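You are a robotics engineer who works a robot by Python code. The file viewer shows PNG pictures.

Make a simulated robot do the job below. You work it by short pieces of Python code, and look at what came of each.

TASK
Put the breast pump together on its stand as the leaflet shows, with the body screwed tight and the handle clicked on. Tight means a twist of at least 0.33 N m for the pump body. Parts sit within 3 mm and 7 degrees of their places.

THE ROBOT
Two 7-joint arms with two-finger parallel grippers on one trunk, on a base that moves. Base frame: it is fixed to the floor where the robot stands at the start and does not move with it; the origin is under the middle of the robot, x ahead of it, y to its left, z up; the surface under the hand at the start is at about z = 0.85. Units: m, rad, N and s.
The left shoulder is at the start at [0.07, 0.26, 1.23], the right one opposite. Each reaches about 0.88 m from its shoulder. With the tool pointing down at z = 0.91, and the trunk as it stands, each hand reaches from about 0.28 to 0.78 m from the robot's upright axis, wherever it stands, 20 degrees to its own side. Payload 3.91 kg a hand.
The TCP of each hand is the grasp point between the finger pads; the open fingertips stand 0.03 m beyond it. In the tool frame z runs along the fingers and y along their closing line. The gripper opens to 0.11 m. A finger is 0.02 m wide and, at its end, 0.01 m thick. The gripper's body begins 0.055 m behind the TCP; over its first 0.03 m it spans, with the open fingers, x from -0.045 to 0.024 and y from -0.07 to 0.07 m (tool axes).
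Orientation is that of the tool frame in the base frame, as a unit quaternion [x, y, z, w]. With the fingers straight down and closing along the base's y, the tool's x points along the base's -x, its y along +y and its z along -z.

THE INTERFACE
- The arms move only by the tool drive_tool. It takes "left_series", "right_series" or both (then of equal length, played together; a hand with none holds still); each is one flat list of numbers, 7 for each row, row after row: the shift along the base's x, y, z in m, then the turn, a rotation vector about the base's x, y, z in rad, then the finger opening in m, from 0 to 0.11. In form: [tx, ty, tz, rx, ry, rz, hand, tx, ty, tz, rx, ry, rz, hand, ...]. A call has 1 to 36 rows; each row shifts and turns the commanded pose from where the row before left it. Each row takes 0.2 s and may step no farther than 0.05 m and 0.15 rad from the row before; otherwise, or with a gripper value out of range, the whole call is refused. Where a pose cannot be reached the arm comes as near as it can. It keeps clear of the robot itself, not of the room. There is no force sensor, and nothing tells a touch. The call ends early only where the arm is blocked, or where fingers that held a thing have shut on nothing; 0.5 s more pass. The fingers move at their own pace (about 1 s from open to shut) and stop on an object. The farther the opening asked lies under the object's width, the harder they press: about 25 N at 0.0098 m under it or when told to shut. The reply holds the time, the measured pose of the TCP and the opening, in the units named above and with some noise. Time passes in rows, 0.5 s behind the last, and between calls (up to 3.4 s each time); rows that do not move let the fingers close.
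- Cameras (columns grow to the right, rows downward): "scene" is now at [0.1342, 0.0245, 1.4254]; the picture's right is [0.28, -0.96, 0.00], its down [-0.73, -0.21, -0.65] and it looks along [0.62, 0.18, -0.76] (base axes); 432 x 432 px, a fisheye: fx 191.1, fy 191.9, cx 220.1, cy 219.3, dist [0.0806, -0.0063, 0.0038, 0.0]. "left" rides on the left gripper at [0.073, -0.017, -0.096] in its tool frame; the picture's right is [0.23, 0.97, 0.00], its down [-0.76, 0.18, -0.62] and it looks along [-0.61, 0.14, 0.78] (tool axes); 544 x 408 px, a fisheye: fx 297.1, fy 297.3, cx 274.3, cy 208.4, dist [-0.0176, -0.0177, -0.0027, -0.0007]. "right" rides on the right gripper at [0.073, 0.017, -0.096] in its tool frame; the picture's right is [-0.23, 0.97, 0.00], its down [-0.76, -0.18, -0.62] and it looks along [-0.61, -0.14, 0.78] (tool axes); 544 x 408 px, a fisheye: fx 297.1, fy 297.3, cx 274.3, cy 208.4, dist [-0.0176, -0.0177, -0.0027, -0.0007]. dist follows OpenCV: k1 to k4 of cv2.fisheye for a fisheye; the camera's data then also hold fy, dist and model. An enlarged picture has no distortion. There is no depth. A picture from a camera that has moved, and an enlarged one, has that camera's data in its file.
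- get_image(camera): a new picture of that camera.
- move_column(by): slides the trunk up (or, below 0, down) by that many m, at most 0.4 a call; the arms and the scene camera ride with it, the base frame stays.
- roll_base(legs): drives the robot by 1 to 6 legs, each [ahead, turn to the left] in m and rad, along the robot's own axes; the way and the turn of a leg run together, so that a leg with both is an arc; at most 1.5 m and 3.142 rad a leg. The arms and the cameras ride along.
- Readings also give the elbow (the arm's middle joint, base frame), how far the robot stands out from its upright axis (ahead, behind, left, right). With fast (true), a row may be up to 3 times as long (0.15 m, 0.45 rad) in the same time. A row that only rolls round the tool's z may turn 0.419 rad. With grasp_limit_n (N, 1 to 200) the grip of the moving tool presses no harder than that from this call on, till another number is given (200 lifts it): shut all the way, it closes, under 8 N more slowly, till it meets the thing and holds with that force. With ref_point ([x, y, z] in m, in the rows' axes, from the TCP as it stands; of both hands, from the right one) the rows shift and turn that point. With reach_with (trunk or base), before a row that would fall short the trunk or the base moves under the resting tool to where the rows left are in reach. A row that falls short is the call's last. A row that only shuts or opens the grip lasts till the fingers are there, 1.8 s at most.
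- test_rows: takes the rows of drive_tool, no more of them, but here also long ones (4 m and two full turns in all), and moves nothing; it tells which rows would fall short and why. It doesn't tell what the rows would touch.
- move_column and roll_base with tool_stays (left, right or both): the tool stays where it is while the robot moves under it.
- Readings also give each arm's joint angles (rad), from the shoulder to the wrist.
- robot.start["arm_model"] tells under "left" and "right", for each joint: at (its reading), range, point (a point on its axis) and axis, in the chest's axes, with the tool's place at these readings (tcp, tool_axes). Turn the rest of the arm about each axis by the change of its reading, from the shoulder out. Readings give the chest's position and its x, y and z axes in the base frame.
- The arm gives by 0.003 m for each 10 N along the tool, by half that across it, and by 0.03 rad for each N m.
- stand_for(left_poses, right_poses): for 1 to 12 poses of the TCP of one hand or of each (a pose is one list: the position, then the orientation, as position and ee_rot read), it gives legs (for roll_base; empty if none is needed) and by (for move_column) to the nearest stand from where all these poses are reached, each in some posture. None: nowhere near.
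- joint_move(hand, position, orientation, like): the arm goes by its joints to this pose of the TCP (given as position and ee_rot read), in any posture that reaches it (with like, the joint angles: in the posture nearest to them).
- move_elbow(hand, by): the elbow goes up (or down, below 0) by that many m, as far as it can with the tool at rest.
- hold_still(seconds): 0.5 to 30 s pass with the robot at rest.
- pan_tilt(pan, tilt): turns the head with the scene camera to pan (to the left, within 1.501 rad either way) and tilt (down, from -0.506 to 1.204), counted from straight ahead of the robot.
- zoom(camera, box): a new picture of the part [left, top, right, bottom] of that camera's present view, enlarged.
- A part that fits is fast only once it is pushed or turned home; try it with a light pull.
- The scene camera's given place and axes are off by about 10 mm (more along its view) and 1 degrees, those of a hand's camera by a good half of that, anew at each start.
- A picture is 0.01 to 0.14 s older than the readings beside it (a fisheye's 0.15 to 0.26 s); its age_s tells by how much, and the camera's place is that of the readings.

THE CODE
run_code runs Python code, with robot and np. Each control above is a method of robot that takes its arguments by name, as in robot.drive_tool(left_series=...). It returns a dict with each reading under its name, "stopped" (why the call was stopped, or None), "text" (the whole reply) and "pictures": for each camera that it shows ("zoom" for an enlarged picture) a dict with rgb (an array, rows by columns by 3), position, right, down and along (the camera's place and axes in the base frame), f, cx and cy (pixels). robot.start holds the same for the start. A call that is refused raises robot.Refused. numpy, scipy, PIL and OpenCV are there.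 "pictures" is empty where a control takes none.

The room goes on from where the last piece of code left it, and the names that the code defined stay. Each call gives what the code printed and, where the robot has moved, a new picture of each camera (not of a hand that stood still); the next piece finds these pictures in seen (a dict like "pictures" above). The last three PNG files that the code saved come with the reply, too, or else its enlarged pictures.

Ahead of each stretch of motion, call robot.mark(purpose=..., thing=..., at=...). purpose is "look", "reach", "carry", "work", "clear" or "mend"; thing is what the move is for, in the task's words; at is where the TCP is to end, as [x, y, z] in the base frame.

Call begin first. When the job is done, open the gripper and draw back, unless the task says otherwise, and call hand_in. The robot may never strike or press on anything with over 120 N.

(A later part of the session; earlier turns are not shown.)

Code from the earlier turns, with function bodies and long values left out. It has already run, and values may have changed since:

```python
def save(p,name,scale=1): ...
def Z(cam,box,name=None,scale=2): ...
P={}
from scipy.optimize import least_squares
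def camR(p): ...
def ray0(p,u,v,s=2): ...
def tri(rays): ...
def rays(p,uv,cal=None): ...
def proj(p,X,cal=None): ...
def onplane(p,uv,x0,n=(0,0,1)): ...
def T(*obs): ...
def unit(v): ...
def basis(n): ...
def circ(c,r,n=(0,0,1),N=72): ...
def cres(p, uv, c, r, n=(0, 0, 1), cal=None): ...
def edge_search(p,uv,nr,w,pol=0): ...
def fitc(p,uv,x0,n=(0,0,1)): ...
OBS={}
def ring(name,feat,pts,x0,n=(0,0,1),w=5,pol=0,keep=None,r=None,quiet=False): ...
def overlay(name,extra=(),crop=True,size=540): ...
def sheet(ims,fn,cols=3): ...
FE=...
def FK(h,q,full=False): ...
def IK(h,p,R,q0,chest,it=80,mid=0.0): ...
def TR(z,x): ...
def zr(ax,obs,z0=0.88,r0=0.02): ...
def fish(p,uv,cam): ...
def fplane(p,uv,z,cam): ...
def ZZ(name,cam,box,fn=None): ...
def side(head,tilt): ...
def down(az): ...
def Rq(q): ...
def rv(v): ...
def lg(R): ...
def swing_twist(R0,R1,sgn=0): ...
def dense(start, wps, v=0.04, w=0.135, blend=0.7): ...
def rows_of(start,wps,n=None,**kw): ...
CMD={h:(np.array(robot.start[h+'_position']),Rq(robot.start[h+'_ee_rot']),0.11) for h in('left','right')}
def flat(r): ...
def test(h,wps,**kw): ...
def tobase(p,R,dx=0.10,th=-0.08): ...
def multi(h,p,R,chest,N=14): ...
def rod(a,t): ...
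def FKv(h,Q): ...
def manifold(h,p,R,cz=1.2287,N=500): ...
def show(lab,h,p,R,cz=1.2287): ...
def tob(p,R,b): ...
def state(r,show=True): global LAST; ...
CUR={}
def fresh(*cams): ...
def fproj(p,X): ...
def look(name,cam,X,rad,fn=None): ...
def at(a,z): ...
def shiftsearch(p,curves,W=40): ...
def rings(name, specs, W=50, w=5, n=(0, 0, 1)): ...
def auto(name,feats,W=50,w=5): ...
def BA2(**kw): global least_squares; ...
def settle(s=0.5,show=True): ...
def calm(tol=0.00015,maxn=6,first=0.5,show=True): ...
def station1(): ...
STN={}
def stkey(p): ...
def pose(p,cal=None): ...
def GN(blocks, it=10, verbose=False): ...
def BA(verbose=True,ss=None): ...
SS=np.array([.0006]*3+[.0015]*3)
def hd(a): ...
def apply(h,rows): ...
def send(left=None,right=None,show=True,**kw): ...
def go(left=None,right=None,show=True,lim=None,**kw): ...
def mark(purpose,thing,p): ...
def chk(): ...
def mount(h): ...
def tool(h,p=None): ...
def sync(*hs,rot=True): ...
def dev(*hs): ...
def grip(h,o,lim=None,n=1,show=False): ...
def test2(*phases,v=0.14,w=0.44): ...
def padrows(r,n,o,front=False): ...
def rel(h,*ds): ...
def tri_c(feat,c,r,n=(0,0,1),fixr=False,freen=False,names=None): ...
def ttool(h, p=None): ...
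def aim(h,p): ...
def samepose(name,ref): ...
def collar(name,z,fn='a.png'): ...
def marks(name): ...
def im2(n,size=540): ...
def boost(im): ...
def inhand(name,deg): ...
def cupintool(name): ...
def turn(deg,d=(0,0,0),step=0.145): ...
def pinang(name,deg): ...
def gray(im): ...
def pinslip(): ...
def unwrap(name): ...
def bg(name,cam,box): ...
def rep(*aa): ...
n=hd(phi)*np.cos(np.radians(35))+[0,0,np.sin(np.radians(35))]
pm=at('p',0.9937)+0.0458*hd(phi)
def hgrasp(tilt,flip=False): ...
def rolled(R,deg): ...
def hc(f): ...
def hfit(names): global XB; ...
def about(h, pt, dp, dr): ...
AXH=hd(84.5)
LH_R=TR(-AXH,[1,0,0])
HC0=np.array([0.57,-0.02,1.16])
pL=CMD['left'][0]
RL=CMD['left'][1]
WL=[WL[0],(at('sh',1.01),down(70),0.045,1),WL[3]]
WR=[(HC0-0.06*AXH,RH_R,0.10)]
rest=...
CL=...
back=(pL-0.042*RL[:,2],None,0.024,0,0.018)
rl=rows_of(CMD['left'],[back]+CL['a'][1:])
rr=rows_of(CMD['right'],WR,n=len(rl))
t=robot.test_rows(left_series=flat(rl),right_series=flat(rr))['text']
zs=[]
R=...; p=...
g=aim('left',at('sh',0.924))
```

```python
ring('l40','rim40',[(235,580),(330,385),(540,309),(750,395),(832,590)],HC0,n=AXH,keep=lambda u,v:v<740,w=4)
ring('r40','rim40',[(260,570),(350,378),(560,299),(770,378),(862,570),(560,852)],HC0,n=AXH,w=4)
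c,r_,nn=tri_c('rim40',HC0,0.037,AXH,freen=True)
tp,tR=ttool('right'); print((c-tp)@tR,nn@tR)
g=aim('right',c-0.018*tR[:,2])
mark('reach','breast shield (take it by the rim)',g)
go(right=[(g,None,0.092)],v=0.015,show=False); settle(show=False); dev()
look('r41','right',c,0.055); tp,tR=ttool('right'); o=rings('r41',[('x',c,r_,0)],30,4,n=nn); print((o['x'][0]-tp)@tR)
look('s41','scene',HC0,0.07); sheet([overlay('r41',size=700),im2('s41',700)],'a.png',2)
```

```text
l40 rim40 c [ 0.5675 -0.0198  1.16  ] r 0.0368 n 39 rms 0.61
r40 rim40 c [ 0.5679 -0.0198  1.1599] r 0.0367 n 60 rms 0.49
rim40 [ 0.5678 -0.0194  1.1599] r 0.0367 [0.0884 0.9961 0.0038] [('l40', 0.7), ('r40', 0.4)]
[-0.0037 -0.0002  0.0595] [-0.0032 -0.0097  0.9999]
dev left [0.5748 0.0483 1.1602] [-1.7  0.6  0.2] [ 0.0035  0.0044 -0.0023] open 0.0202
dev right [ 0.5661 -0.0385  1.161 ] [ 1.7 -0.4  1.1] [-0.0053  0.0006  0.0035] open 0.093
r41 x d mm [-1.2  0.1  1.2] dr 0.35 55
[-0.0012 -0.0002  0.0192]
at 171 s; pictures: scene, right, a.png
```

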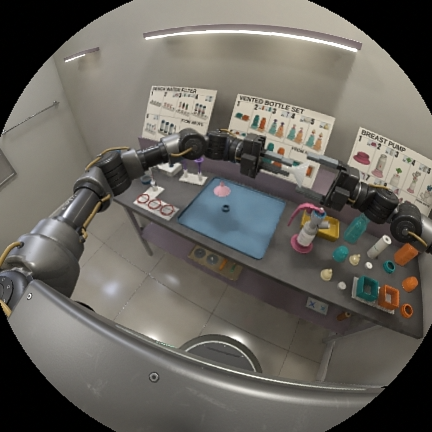

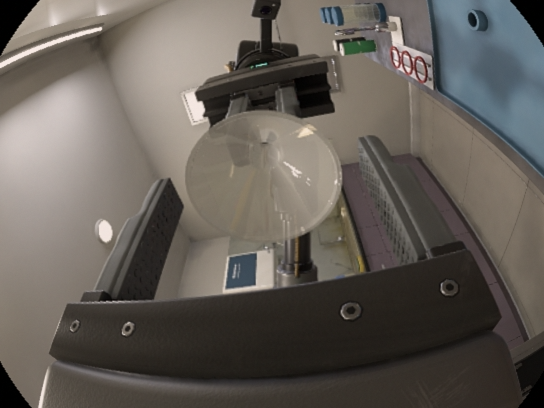

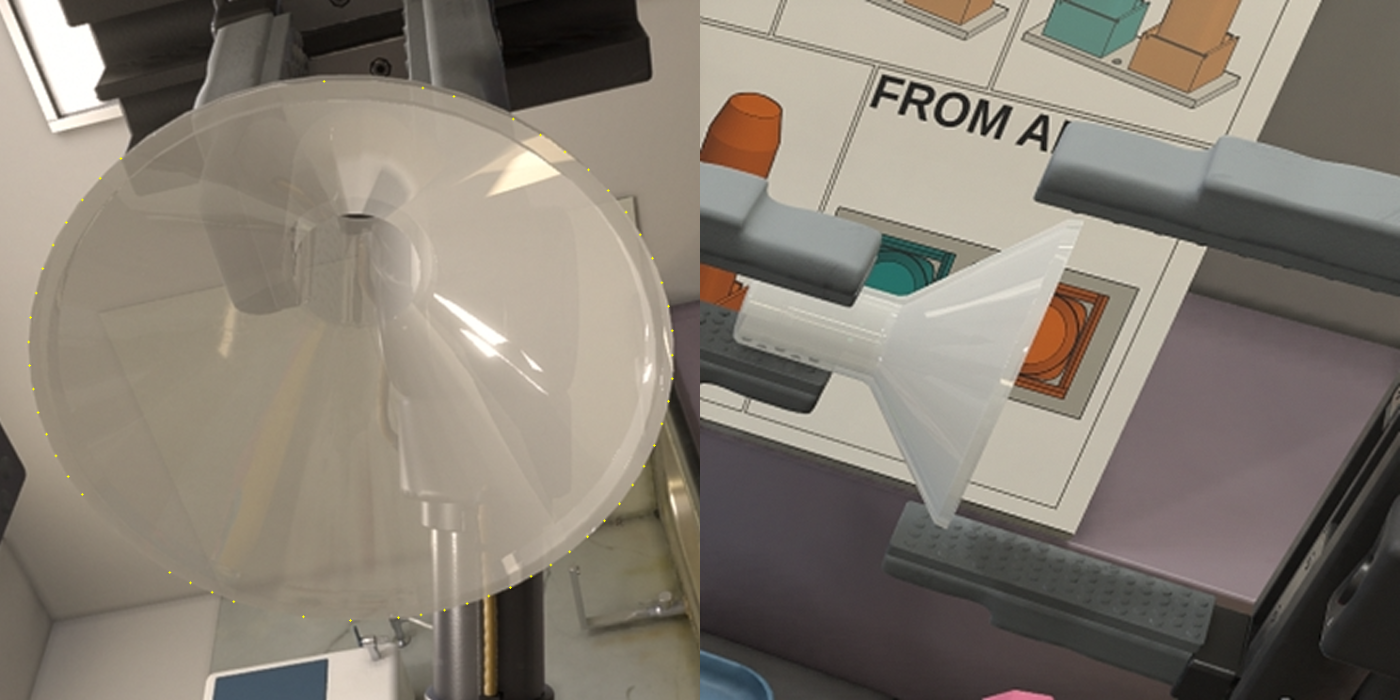

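```python
grip('right',0,20)
assert 0.069<LAST['right_opening']<0.077
mark('clear','breast shield (left hand lets go)',CMD['left'][0])
grip('left',0.045); settle(show=False); dev()
look('l42','left',HC0+0.02*AXH,0.055); look('r42','right',c,0.055); look('s42','scene',HC0,0.07)
rings('l42',[('rim42',c,0.0367,0)],30,4,n=nn); rings('r42',[('rim42',c,0.0367,0)],30,4,n=nn); rings('l42',[('tip42',c+0.061*nn,0.0086,0)],30,4,n=nn)
c2,r2,n2=tri_c('rim42',c,0.0367,nn,freen=True); t2,_,_=tri_c('tip42',c+0.061*nn,0.0086,nn,fixr=True)
tp,tR=ttool('right'); print((c2-tp)@tR,n2@tR,(t2-tp)@tR)
sheet([overlay('l42'),overlay('r42'),im2('s42')],'a.png')
```

```text
right opening 0.0719
left opening 0.045
dev left [0.5751 0.0481 1.16  ] [-1.4  0.4  0. ] [ 0.0034  0.0045 -0.0017] open 0.045
dev right [ 0.5662 -0.0375  1.1598] [ 1.8  0.6 -0.1] [-0.0078  0.0027  0.0032] open 0.0719
l42 rim42 d mm [ 0.1 -0.   0.5] dr 0.03 28
r42 rim42 d mm [-1.1  0.1 -0.1] dr 0.33 47
l42 tip42 d mm [-0.6  0.1  0.7] dr 0.26 38
rim42 [ 0.5673 -0.0198  1.1601] r 0.0370 [ 0.0834  0.9964 -0.0147] [('l42', 3.1), ('r42', 3.0)]
tip42 [0.5751 0.0443 1.1603] r 0.0086  [('l42', 0.5)]
[-0.0006 -0.0004  0.0178] [-0.0093  0.0068  0.9999] [ 0.0012 -0.0012  0.0823]
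at 173 s; pictures: scene, right, left, a.png
```

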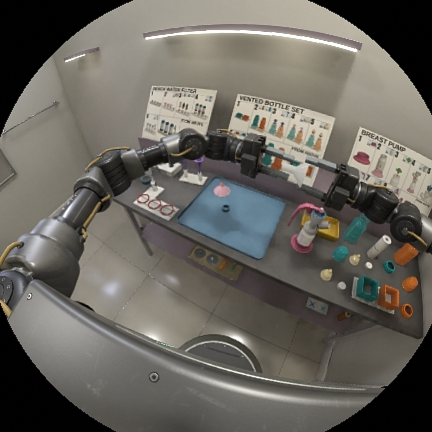

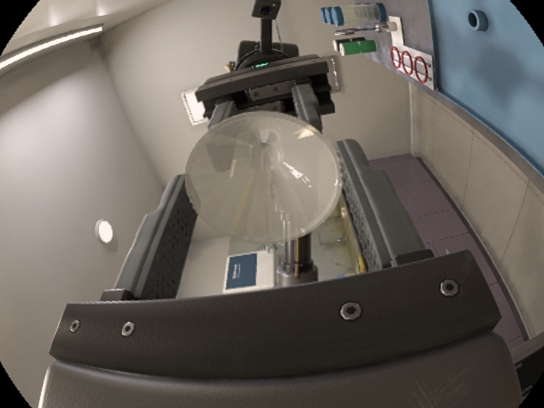

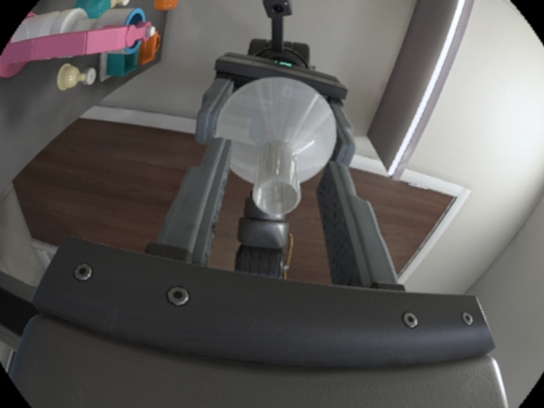

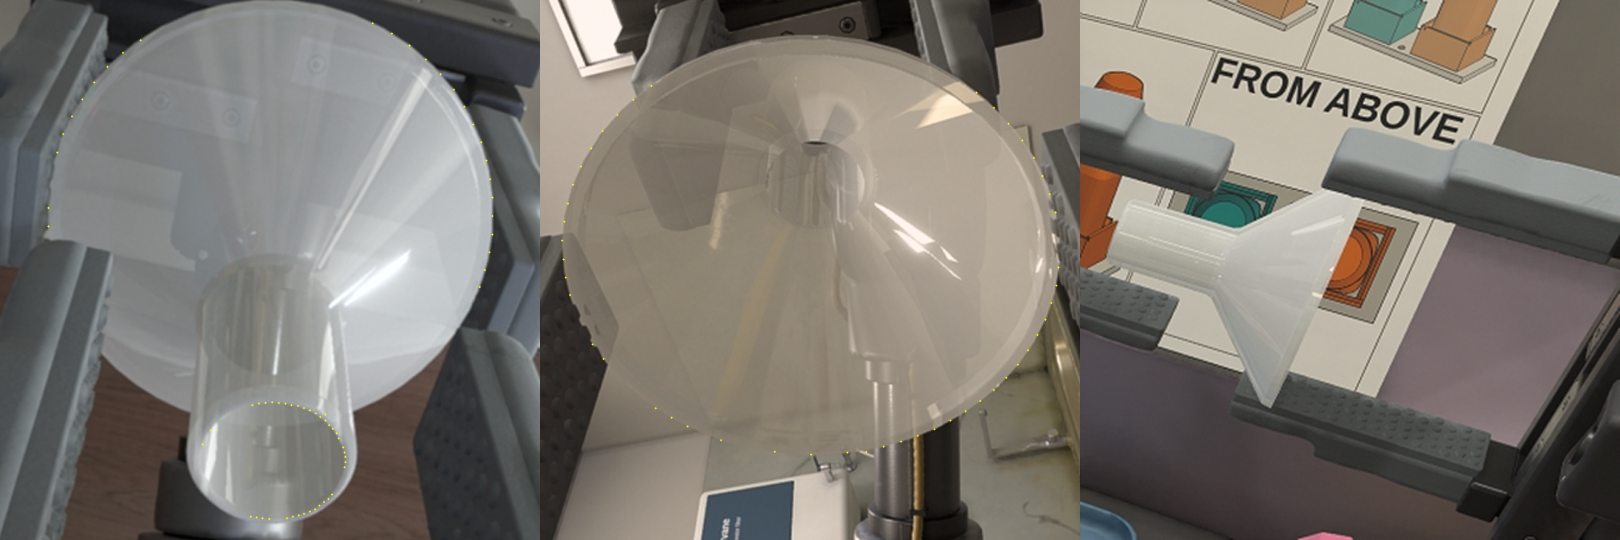

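```python
look('l43','left',at('q',1.03)+[0,0.015,0],0.04); look('s43','scene',at('q',1.015),0.06)
for nm in('l43','s43'):
    rings(nm,[('hst43',at('q',1.038)+0.032*hd(84.5),0.009,0),('hrt43',at('q',1.038),0.009,0),('q43',at('q',1.0267),0.017,1)],40 if nm[0]=='l' else 24,3)
a_,_,_=tri_c('hst43',at('q',1.038)+0.032*hd(84.5),0.009,fixr=True); b_,_,_=tri_c('hrt43',at('q',1.038),0.009,fixr=True); c_,_,_=tri_c('q43',at('q',1.0267),0.017,fixr=True)
print(np.degrees(np.arctan2(*(a_-b_)[1::-1])))
phi=264.5; n=hd(phi)*np.cos(np.radians(35))+[0,0,np.sin(np.radians(35))]; pm=np.r_[c_[:2],1.0243-0.0298]+0.0458*hd(phi)
rings('s43',[('x',pm,0.0129,-1)],16,3,n=n)
sheet([overlay('l43'),overlay('s43')],'a.png',2)
def boxpts(x,y,z,st=0.008): return np.array(np.meshgrid(*[np.linspace(a,b,max(2,int((b-a)/st)+1)) for a,b in(x,y,z)])).reshape(3,-1).T
def handpts(h,o):
    s=1 if h=='right' else -1
    return np.vstack([boxpts((-.01,.01),(o/2,o/2+.011),(.005,.03)),boxpts((-.01,.01),(-o/2-.011,-o/2),(.005,.03)),boxpts((-.01,.01),(o/2,o/2+.018),(-.055,.007)),boxpts((-.01,.01),(-o/2-.018,-o/2),(-.055,.007)),boxpts((-.024,.024),(-.07,.07),(-.1,-.055)),boxpts((-.047,-.02),(-.025,.025),(-.11,-.06)),boxpts((.055,.10),(s*.017-.02,s*.017+.02),(-.13,-.083))])
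from scipy.spatial import cKDTree
def pumppts(shield=False):
    c=np.r_[c_[:2],0]; X=[circ(c+[0,0,z],0.026,N=24) for z in np.arange(0.86,1.03,0.005)]+[circ(c+[0,0,0.878],0.03),circ(c+[0,0,0.856],0.043)]
    pl=[(0,1.044),(0.04,1.038),(0.05,1.035),(0.067,1.015),(0.076,0.967),(0.076,0.92),(0.07,0.92),(0.068,0.967)]
    for (r0,z0),(r1,z1) in zip(pl[:-1],pl[1:]):
        for t in np.linspace(0,1,10):
            for s in(-.009,0,.009): X.append([c+hd(phi-180)*(r0+t*(r1-r0))+hd(phi-90)*s+[0,0,z0+t*(z1-z0)]])
    X+=[circ(pm-n*d,0.013,n,16) for d in(0,0.01,0.02)]
    if shield: X+=[circ(pm+n*(0.005+d),0.011+d*0.95,n,40) for d in np.linspace(0,0.028,6)]
    return cKDTree(np.vstack(X))
def clear(h,rows,extra=None,shield=False):
    tr=pumppts(shield); p,R,_=CMD[h]; out=[]
    for x in rows:
        p=p+x[:3];R=rv(x[3:6])@R; L=handpts(h,max(x[6],0.072 if extra is not None else 0))
        if extra is not None: L=np.vstack([L,extra])
        out.append(int(tr.query(p+L@R.T)[0].min()*1e3))
    print(h,out)
H=-23; PQ=np.r_[c_[:2],0]
rl=rows_of(CMD['left'],[(CMD['left'][0]+0.035*AXH,None,0.08),(PQ+[0,0,0.935]-0.10*hd(H),side(H,12),None),(PQ+[0,0,0.908]-0.055*hd(H),None,None),(PQ+[0,0,0.906]-0.011*hd(H),None,None,0,0.02)],w=0.145)
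INS_R=TR(-n,[1,0,0]); SHP=np.vstack([circ([0,0,z],0.0105,N=12) for z in(0.05,0.065,0.08)]+[circ([0,0,0.018],0.037,N=30)])
rr=rows_of(CMD['right'],[(CMD['right'][0]-0.04*AXH,None,None),(aim('right',pm+0.125*n),INS_R,None),(aim('right',pm+0.094*n),None,None)],n=len(rl))
clear('left',rl); clear('right',rr,SHP); print(robot.test_rows(left_series=flat(rl),right_series=flat(rr))['text'])
```

```text
l43 hst43 d mm [-0.5  0.8  0. ] dr 0.07 24
l43 hrt43 d mm [-0.8 -0.3 -0. ] dr -0.04 34
l43 q43 d mm [-0.2  2.  -0. ] dr -0.13 45
s43 hst43 d mm [ 0.  -1.3 -0. ] dr -0.05 61
s43 hrt43 d mm [ 0.1 -1.2 -0. ] dr 0.01 49
s43 q43 d mm [-0.9 -0.5 -0. ] dr 0.12 46
hst43 [ 0.6033 -0.0778  1.038 ] r 0.0090  [('l43', 9.8), ('s43', 0.8)]
hrt43 [ 0.5997 -0.1091  1.0382] r 0.0090  [('l43', 2.3), ('s43', 2.5)]
q43 [ 0.5998 -0.1089  1.0258] r 0.0170  [('l43', 1.8), ('s43', 2.7)]
83.39083838546541
s43 x d mm [ 2.2 -0.7 -0.6] dr 1.23 44
left [111, 121, 113, 96, 78, 65, 54, 45, 39, 33, 29, 28, 28, 32, 35, 19, 12, 6, 6, 6]
right [46, 46, 46, 49, 56, 52, 44, 37, 36, 36, 27, 23, 20, 26, 32, 33, 27, 20, 15, 14]
every row is in reach
at 173 s; pictures: scene, a.png
```

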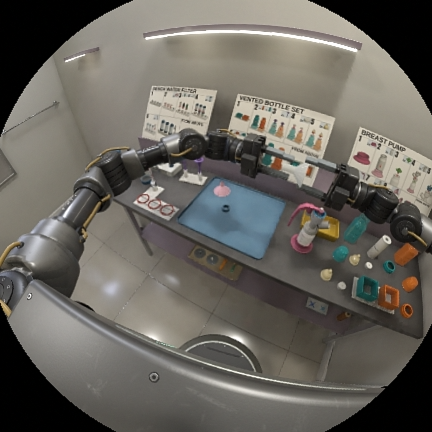

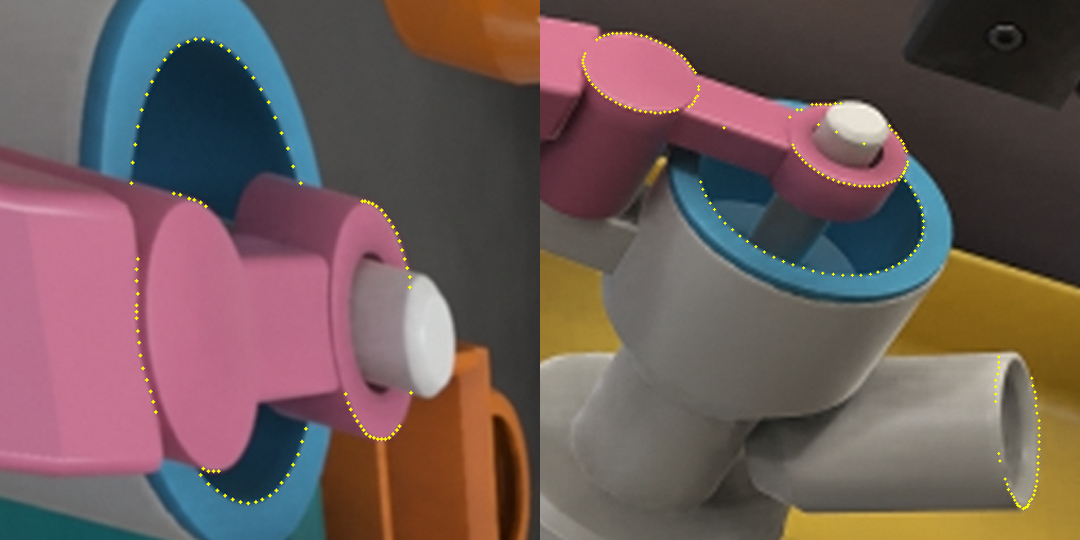

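```python
rl[:,6]=0.072
mark('carry','breast shield (left hand steadies the bottle)',pm+0.05*n)
send(left=rl,right=rr); calm(show=False); dev()
look('l44','left',PQ+[0,0,0.915],0.06,'a.png')
tp,tR=ttool('left'); print((PQ+[0,0,0.905]-tp)@tR)
X=circ(PQ+[0,0,0.9415],0.0254)
o=ring('l44','x',None,PQ+[0,0,0.9415],r=0.0254,w=14,keep=lambda u,v:v>proj(P['l44'],PQ+[0,0,0.9415])[0,1]+(u-proj(P['l44'],PQ+[0,0,0.9415])[0,0])*0.35+30); print((o[0]-tp)@tR)
```

```text
stopped: None t 177.8 chest [0.0008, -0.008, 1.2287]
left [ 0.5912 -0.1037  0.9049] err mm [ 1.5  0.9 -1.1] rot err [-0.0054  0.0041  0.0029] open 0.0717 q [ 0.84 -0.05 -1.67  1.39  0.69 -0.78 -2.37] el [0.32 0.25 0.97]
right [ 0.5874 -0.2302  1.0485] err mm [ 1.2  1.5 -0. ] rot err [-0.0036  0.0016  0.0009] open 0.0719 q [ 1.73  1.1  -1.88  1.72 -0.56  0.61 -0.49] el [ 0.34 -0.55  1.25]
dev left [ 0.5913 -0.1032  0.9045] [ 1.7  1.4 -1.5] [-0.0052  0.0043  0.0032] open 0.0717
dev right [ 0.5873 -0.2308  1.0485] [ 1.1  0.9 -0.1] [-0.0042  0.003   0.0034] open 0.0719
[0.0026 0.002  0.0097]
l44 x c [ 0.5982 -0.1076  0.9415] r 0.0251 n 32 rms 1.04
[0.0379 0.0016 0.0001]
at 179 s; pictures: scene, right, left, a.png
```

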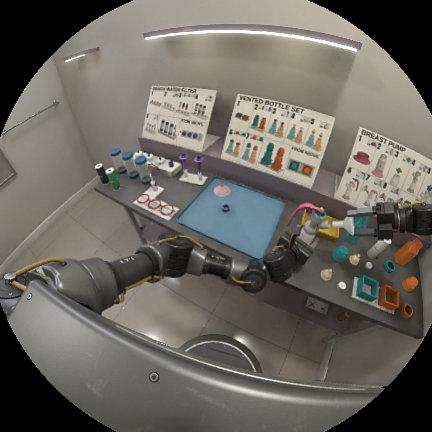

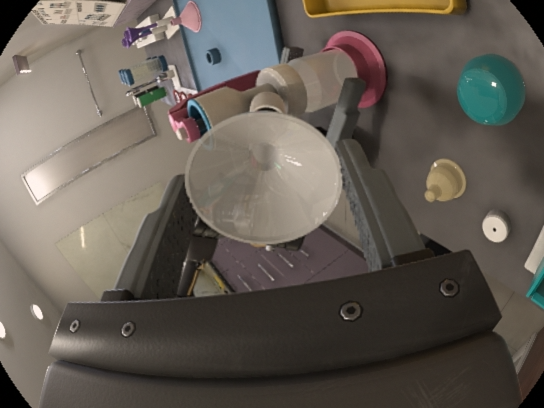

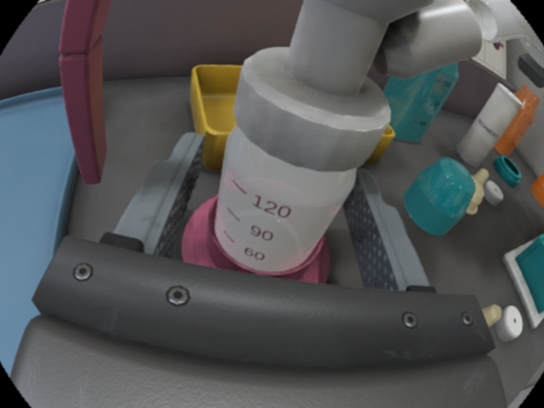

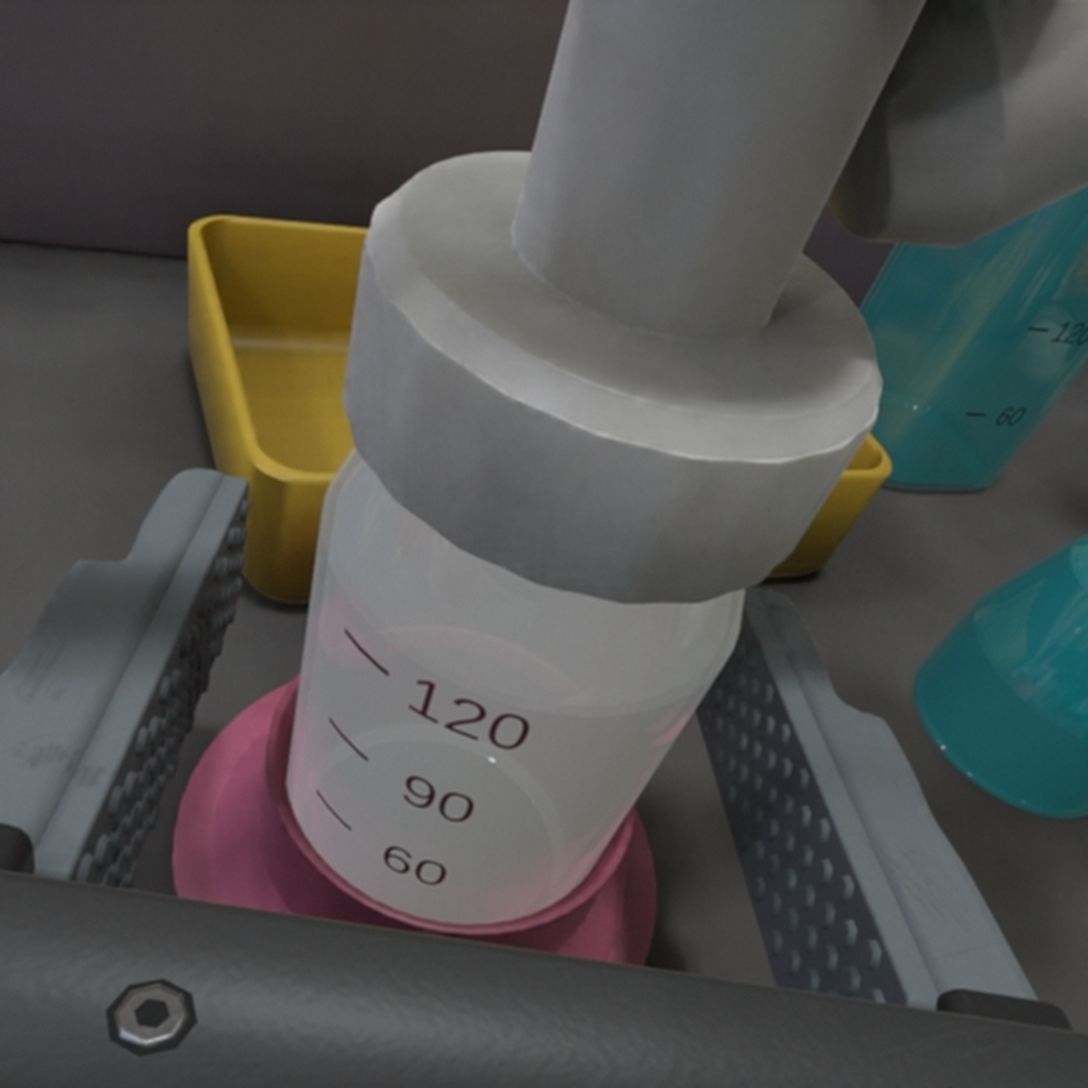

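```python
d=tR[:,1]*0.0013
send(left=[np.r_[d,0,0,0,0.0],[0]*7],show=False,grasp_limit_n=200); settle(show=False); dev()
def views(tag,X,rad=0.04):
    ZZ('l'+tag,'left',[420,0,544,50],'a.png'); look('r'+tag,'right',X,0.07,'b.png'); look('s'+tag,'scene',X,0.06,'c.png')
views('45',pm+0.02*n)
```

```text
dev left [ 0.591  -0.1058  0.9043] [ 1.8 -0.1 -1.7] [-0.0038  0.0029  0.0034] open 0.0508
dev right [ 0.5872 -0.2307  1.0484] [ 1.   1.  -0.1] [-0.0043  0.003   0.0034] open 0.0719
at 180 s; pictures: scene, left, a.png, b.png, c.png
```

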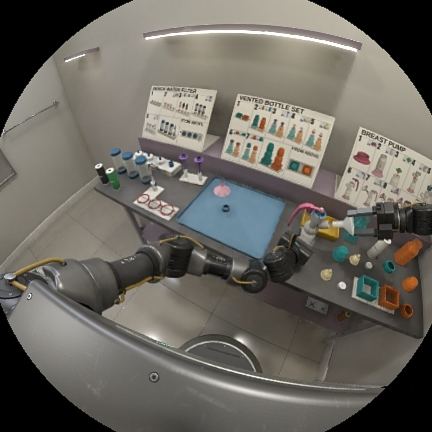

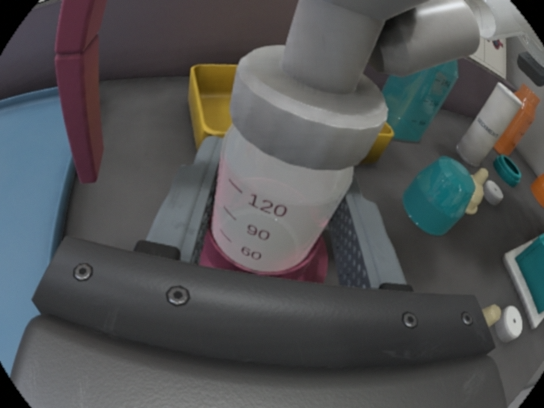

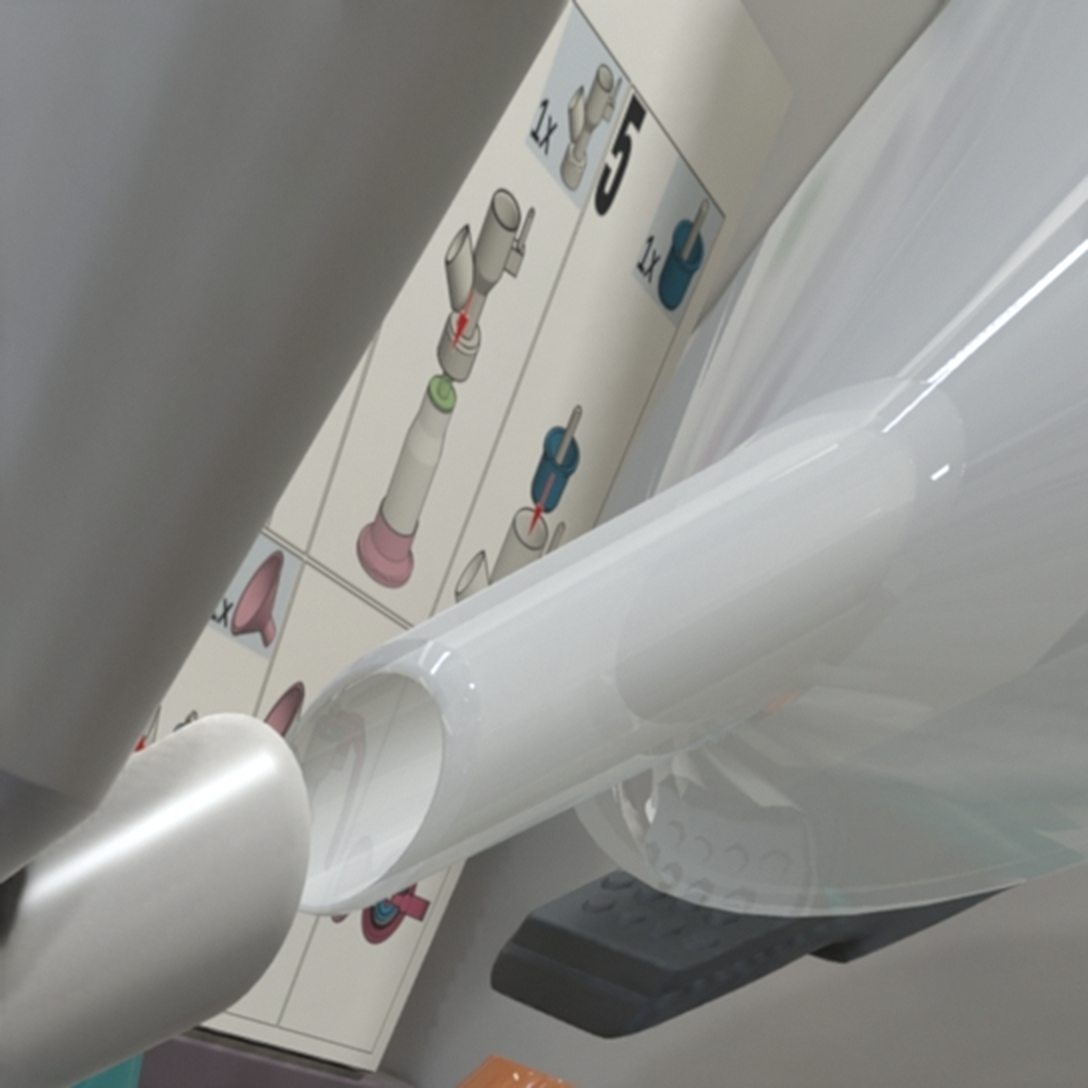

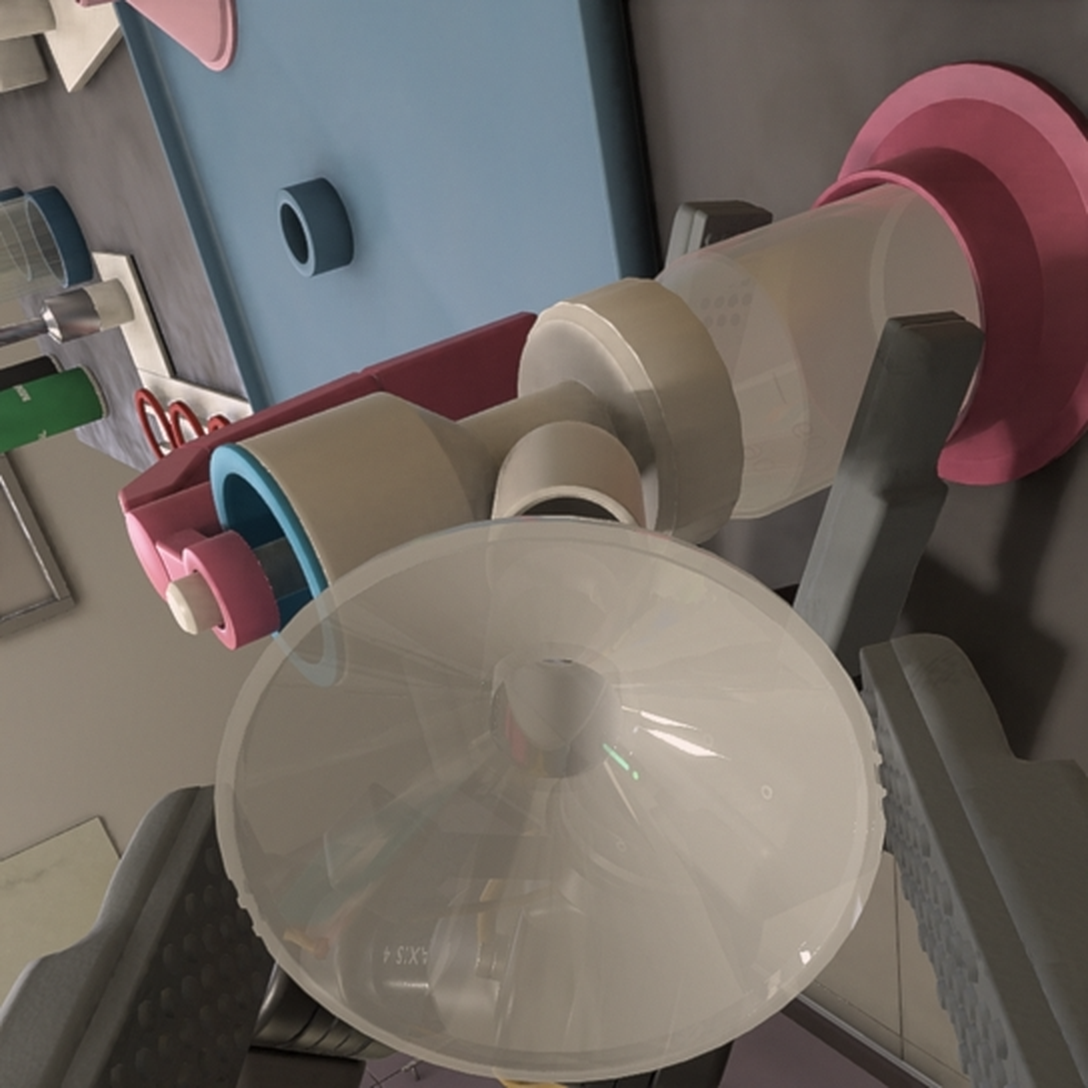

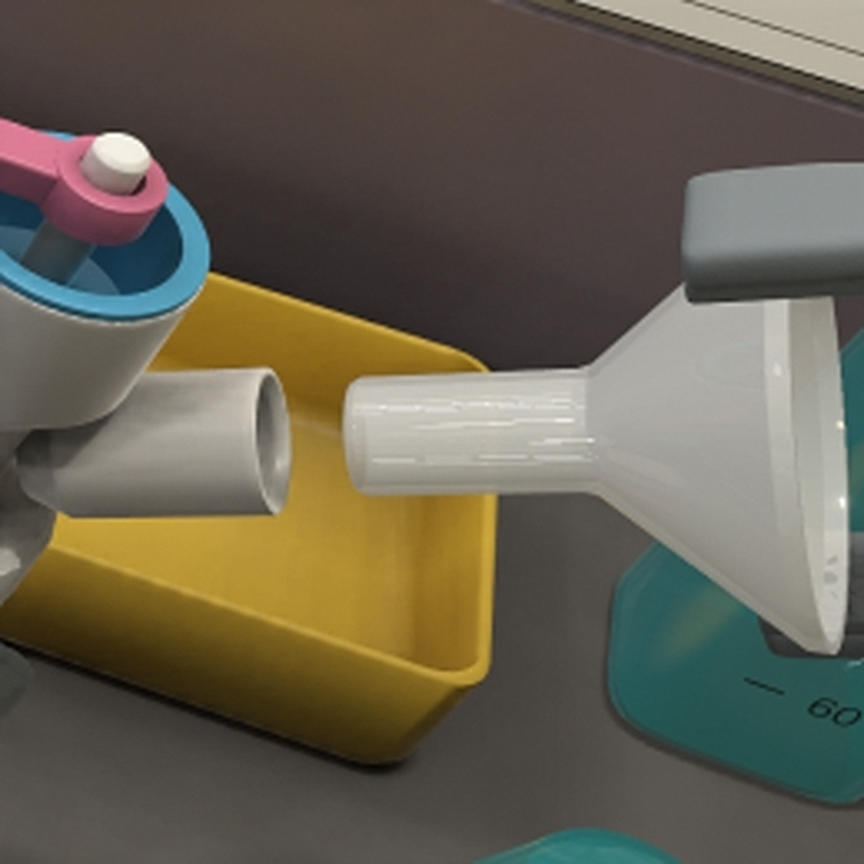

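```python
def line(name,a,b,w=4,N=14):
    a=np.array(a,float);b=np.array(b,float); uv=a+np.outer(np.linspace(0,1,N),b-a); t=unit(b-a); nr=np.array([-t[1],t[0]])
    e,st=edge_search(P[name],uv,np.tile(nr,(N,1)),w)
    if len(e)<4: print('weak',name,a); return uv[[0,-1]]
    s=(e-a)@t; o=(e-a)@nr; k=np.polyfit(s,o,1); return e[np.abs(o-np.polyval(k,s))<1.2]
def cyl(p,uv,c,n,r):
    def g(uv):
        o,d=rays(p,uv); m=np.cross(d,n); m/=np.linalg.norm(m,axis=1)[:,None]; return np.abs(m@(c-o))-r
    e=g(uv); return e/np.hypot((g(uv+[.2,0])-e)/.2,(g(uv+[0,.2])-e)/.2)
class Axis:
    def __init__(s,c,n): s.c0=np.array(c,float); s.n0=unit(n); s.a,s.b=basis(n); s.x=np.zeros(5); s.B=[]
    def c(s): return s.c0+s.x[:3]
    def n(s): return unit(s.n0+20*(s.a*s.x[3]+s.b*s.x[4]))
    def st(s,name): return STN.setdefault(stkey(P[name]),np.zeros(6))
    def sil(s,name,a,b,r,w=4):
        e=line(name,a,b,w); s.B.append(((name,'sil'),lambda:cyl(P[name],e,s.c(),s.n(),r)/2,[s.x,s.st(name)],True))
    def cir(s,name,pts,off,r,keep=None,w=3,manual=False,sig=2):
        if manual: e=np.array(pts,float)
        else: ring(name,'x',pts,s.c0+off*s.n0,n=s.n0,keep=keep,w=w,quiet=True); e=OBS[(name,'x')][::2].copy()
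        s.B.append(((name,'cir',off),lambda:cres(P[name],e,s.c()+off*s.n(),r,s.n())/sig,[s.x,s.st(name)],True))
def solve(*axs,extra=()):
    B=[b for a in axs for b in a.B]; sts={id(b[2][1]):b[2][1] for b in B}
    sd,cost=GN(B+[('st',lambda s=s:s/SS,[s],False) for s in sts.values()]+list(extra),it=14)
    print([(b[0],round(float(b[1]().mean()*2),1),round(float(b[1]().std()*2),1)) for b in B]); print([(s*1e3).round(1) for s in sts.values()])
    for a in axs: m=a.n(); print(a.c(),'az %.1f el %.1f'%(np.degrees(np.arctan2(m[1],m[0]))%360,np.degrees(np.arcsin(m[2]))),(sd[id(a.x)]*[1e3,1e3,1e3,1146,1146]).round(2))
tp,tR=ttool('right')
A=Axis(pm,n); S=Axis(tp+tR@[0,0,0.079],n)
A.sil('l45',(135,753),(198,720),0.0129); A.sil('l45',(110,1080),(235,999),0.0129); A.cir('l45',[(215,714),(270,727),(310,820),(270,965)],0,0.0129,keep=lambda u,v:u>215+(v-714)*0.15)
A.sil('s45',(150,372),(255,369),0.0129,3); A.sil('s45',(80,517),(262,515),0.0129,3); A.cir('s45',[(283,395),(291,445),(287,495),(251,440)],0,0.0129,manual=True)
A.cir('r45',[(510,512),(535,492),(565,485),(603,494),(630,515)],0,0.0129,keep=lambda u,v:v<515); A.sil('r45',(497,482),(492,513),0.0129,3); A.sil('r45',(641,482),(643,520),0.0129,3)
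S.sil('l45',(415,627),(730,450),0.0105); S.sil('l45',(400,890),(560,812),0.0105); S.cir('l45',[(385,671),(444,750),(390,870),(320,710)],0,0.0086,keep=lambda u,v:u>318 and v<880,w=5)
S.sil('s45',(372,376),(572,367),0.0105,3); S.sil('s45',(378,494),(588,492),0.0105,3)
S.cir('r45',[(216,790),(330,587),(560,517),(780,598),(884,800),(545,1079)],0.0605,0.037,sig=5)
solve(A,S)
d=S.c()-A.c(); print('along',d@A.n(),'lateral mm',(d-A.n()*(d@A.n()))*1e3)
tp,tR=ttool('right'); print((S.c()-tp)@tR,S.n()@tR)
```

```text
[(('l45', 'sil'), 0.7, 0.5), (('l45', 'sil'), 2.2, 1.8), (('l45', 'cir', 0), -0.1, 0.9), (('s45', 'sil'), 0.9, 0.3), (('s45', 'sil'), 0.5, 0.3), (('s45', 'cir', 0), 0.4, 0.5), (('r45', 'cir', 0), 0.1, 0.4), (('r45', 'sil'), 0.3, 0.2), (('r45', 'sil'), 0.4, 0.4), (('l45', 'sil'), -0.6, 0.2), (('l45', 'sil'), -0.8, 0.4), (('l45', 'cir', 0), 0.9, 1.6), (('s45', 'sil'), -1.8, 0.7), (('s45', 'sil'), -1.2, 0.7), (('r45', 'cir', 0.0605), -0.1, 1.1)]
[array([0. , 0. , 0.2, 0.1, 0.2, 0.4]), array([ 0.1,  0. , -0.2, -0.2,  0.9, -0.1]), array([-0.2, -0.1,  0.2, -0.3, -0.3, -0.1])]
[ 0.5954 -0.156   0.9946] az 263.8 el 35.6 [0.46 0.48 0.44 0.45 0.33]
[ 0.5945 -0.1681  1.0037] az 262.3 el 35.6 [0.49 0.55 0.44 0.28 0.25]
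along 0.015128862881170409 lateral mm [0.4996 0.095  0.2069]
[0.0017 0.0006 0.0771] [-0.0351 -0.0078 -0.9994]
at 180 s; pictures: none, as the robot has not moved
```

```python
pm=A.c(); n=unit(hd(263.9)*np.cos(np.radians(35.3))+[0,0,np.sin(np.radians(35.3))])
d=S.c()-pm; lat=d-n*(d@n)
p1,R1=about('right',S.c(),-lat-0.008*n,0.8*np.cross(S.n(),n))
go(right=[(p1,R1,None),(p1-0.02*n,None,None)],v=0.006,show=False); settle(show=False); dev()
def views(tag,X):
    ZZ('l'+tag,'left',[400,0,530,70]); look('r'+tag,'right',X,0.07); look('s'+tag,'scene',X,0.06); sheet([im2(c+tag) for c in 'lrs'],'a.png')
XV=pm+0.01*n
views('46',XV)
```

```text
dev left [ 0.591  -0.1059  0.9043] [ 1.8 -0.1 -1.7] [-0.0039  0.0028  0.0033] open 0.0508
dev right [ 0.5901 -0.209   1.0306] [ 0.6  0.4 -1.3] [-0.0045  0.0035  0.0017] open 0.0719
at 183 s; pictures: scene, right, a.png
```

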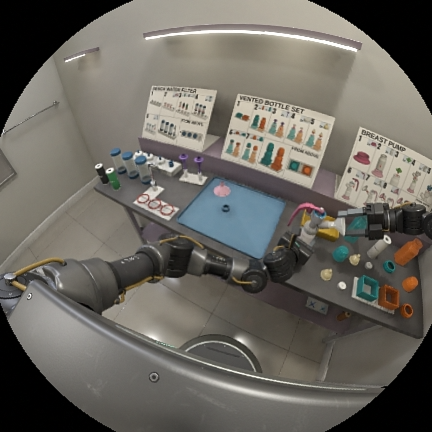

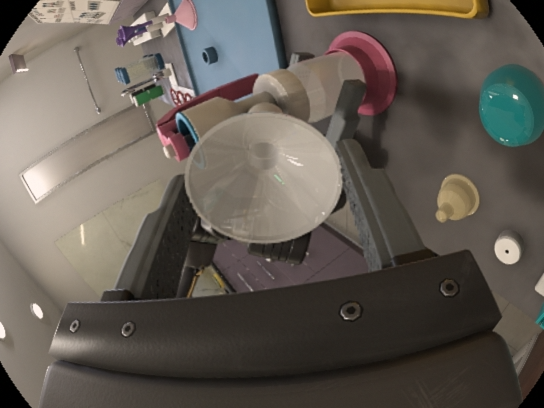

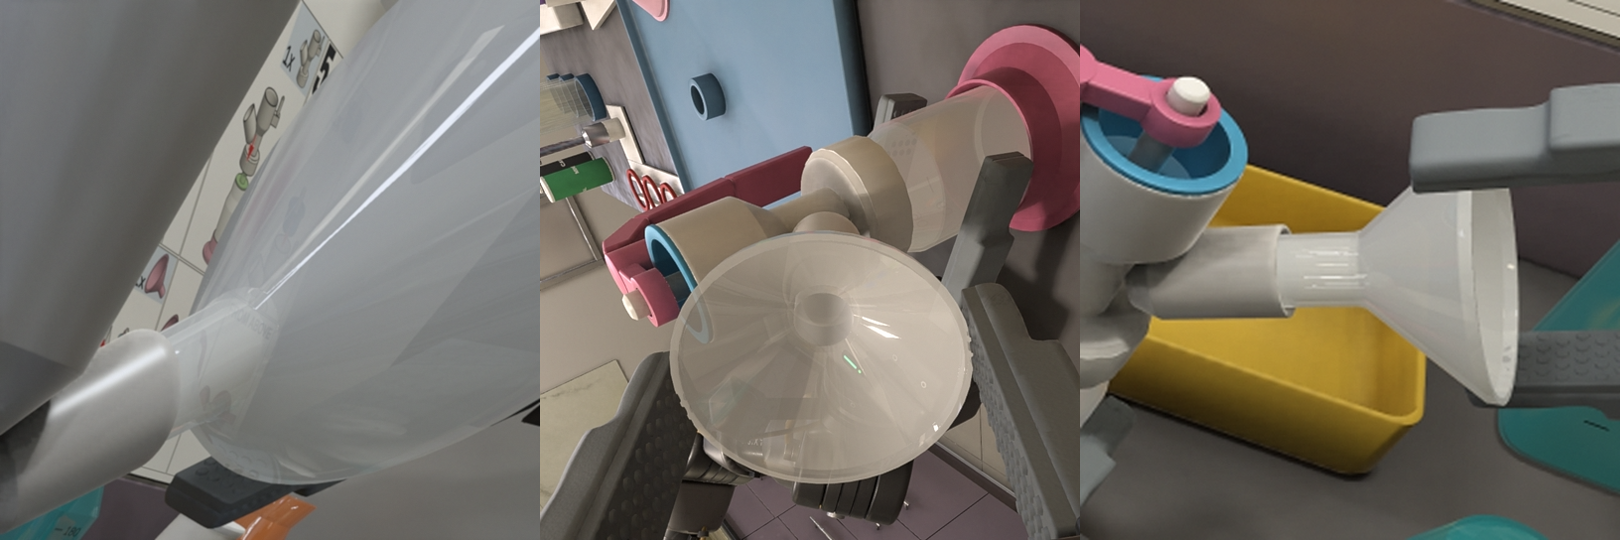

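```python
n13=hd(140.3)*np.cos(np.radians(35.2))+[0,0,np.sin(np.radians(35.2))]; m13=at('c13',FE['u13'][1]-0.0298)+0.0458*hd(140.3)
m13=rings('s13',[('x',m13,0.0129,-1)],16,3,n=n13)['x'][0]
f=least_squares(lambda x:cres(P['s13'],[(305,330),(318,288),(350,265),(315,370),(345,395)],m13-x[0]*n13,0.0109,n13),[0.025],x_scale=1e-3); print('depth',f.x,f.fun)
mark('work','breast shield',CMD['right'][0]-(f.x[0]-0.013)*n)
t0=tool('right')[0]
go(right=rel('right',-n*min(0.019,f.x[0]-0.013+0.002)),v=0.005,show=False); settle(show=False); dev(); print('moved',(t0-tool('right')[0])@n)
views('47',XV)
```

```text
s13 x d mm [0.5 0.1 0.5] dr -0.06 56
depth [0.0279] [ 0.0315 -3.5978 -5.6344  5.3741  2.1562]
dev left [ 0.5911 -0.1044  0.9024] [ 2.   1.4 -3.6] [-0.0088  0.0035  0.0085] open 0.0508
dev right [ 0.5913 -0.199   1.0241] [ 0.4 -3.3  2. ] [0.0042 0.0008 0.002 ] open 0.0719
moved 0.012003698281561313
at 185 s; pictures: scene, right, a.png
```

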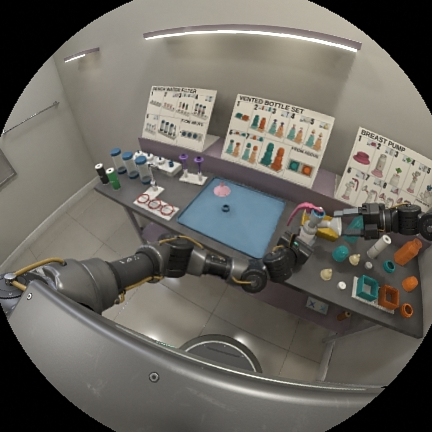

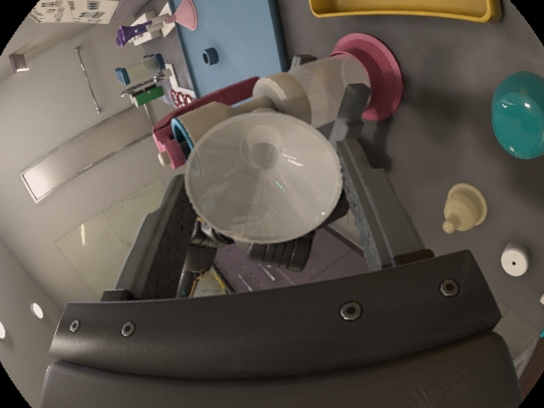

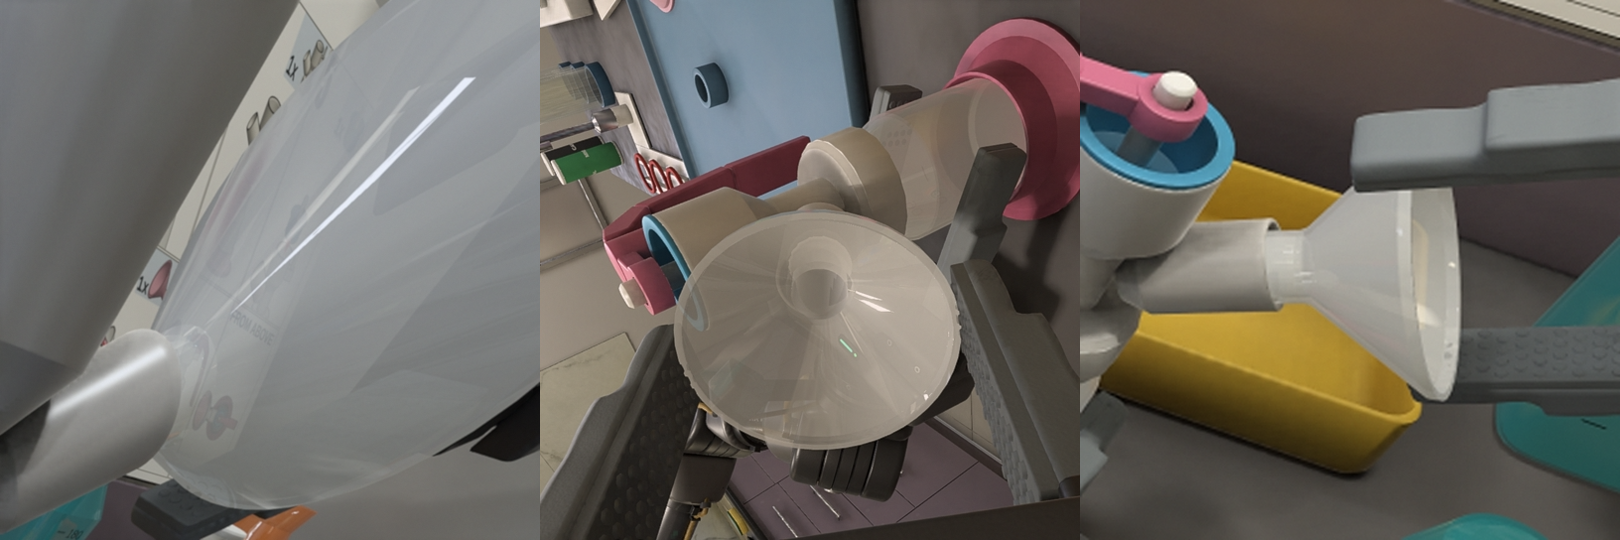

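```python
save(P['l19'],'a.png',2)
uv=fproj(CUR['scene'],[[0.84,-0.5,1.02]]); print(uv)
ZZ('lfA','scene',[378,190,414,226]); ZZ('lfB','left',[478,22,512,58])
look('s47b','scene',pm+0.012*n,0.03,'c.png')
sheet([im2('lfA',800),im2('lfB',800)],'b.png',2)
```

```text
[[403.4146 204.4511]]
at 185 s; pictures: a.png, c.png, b.png
```

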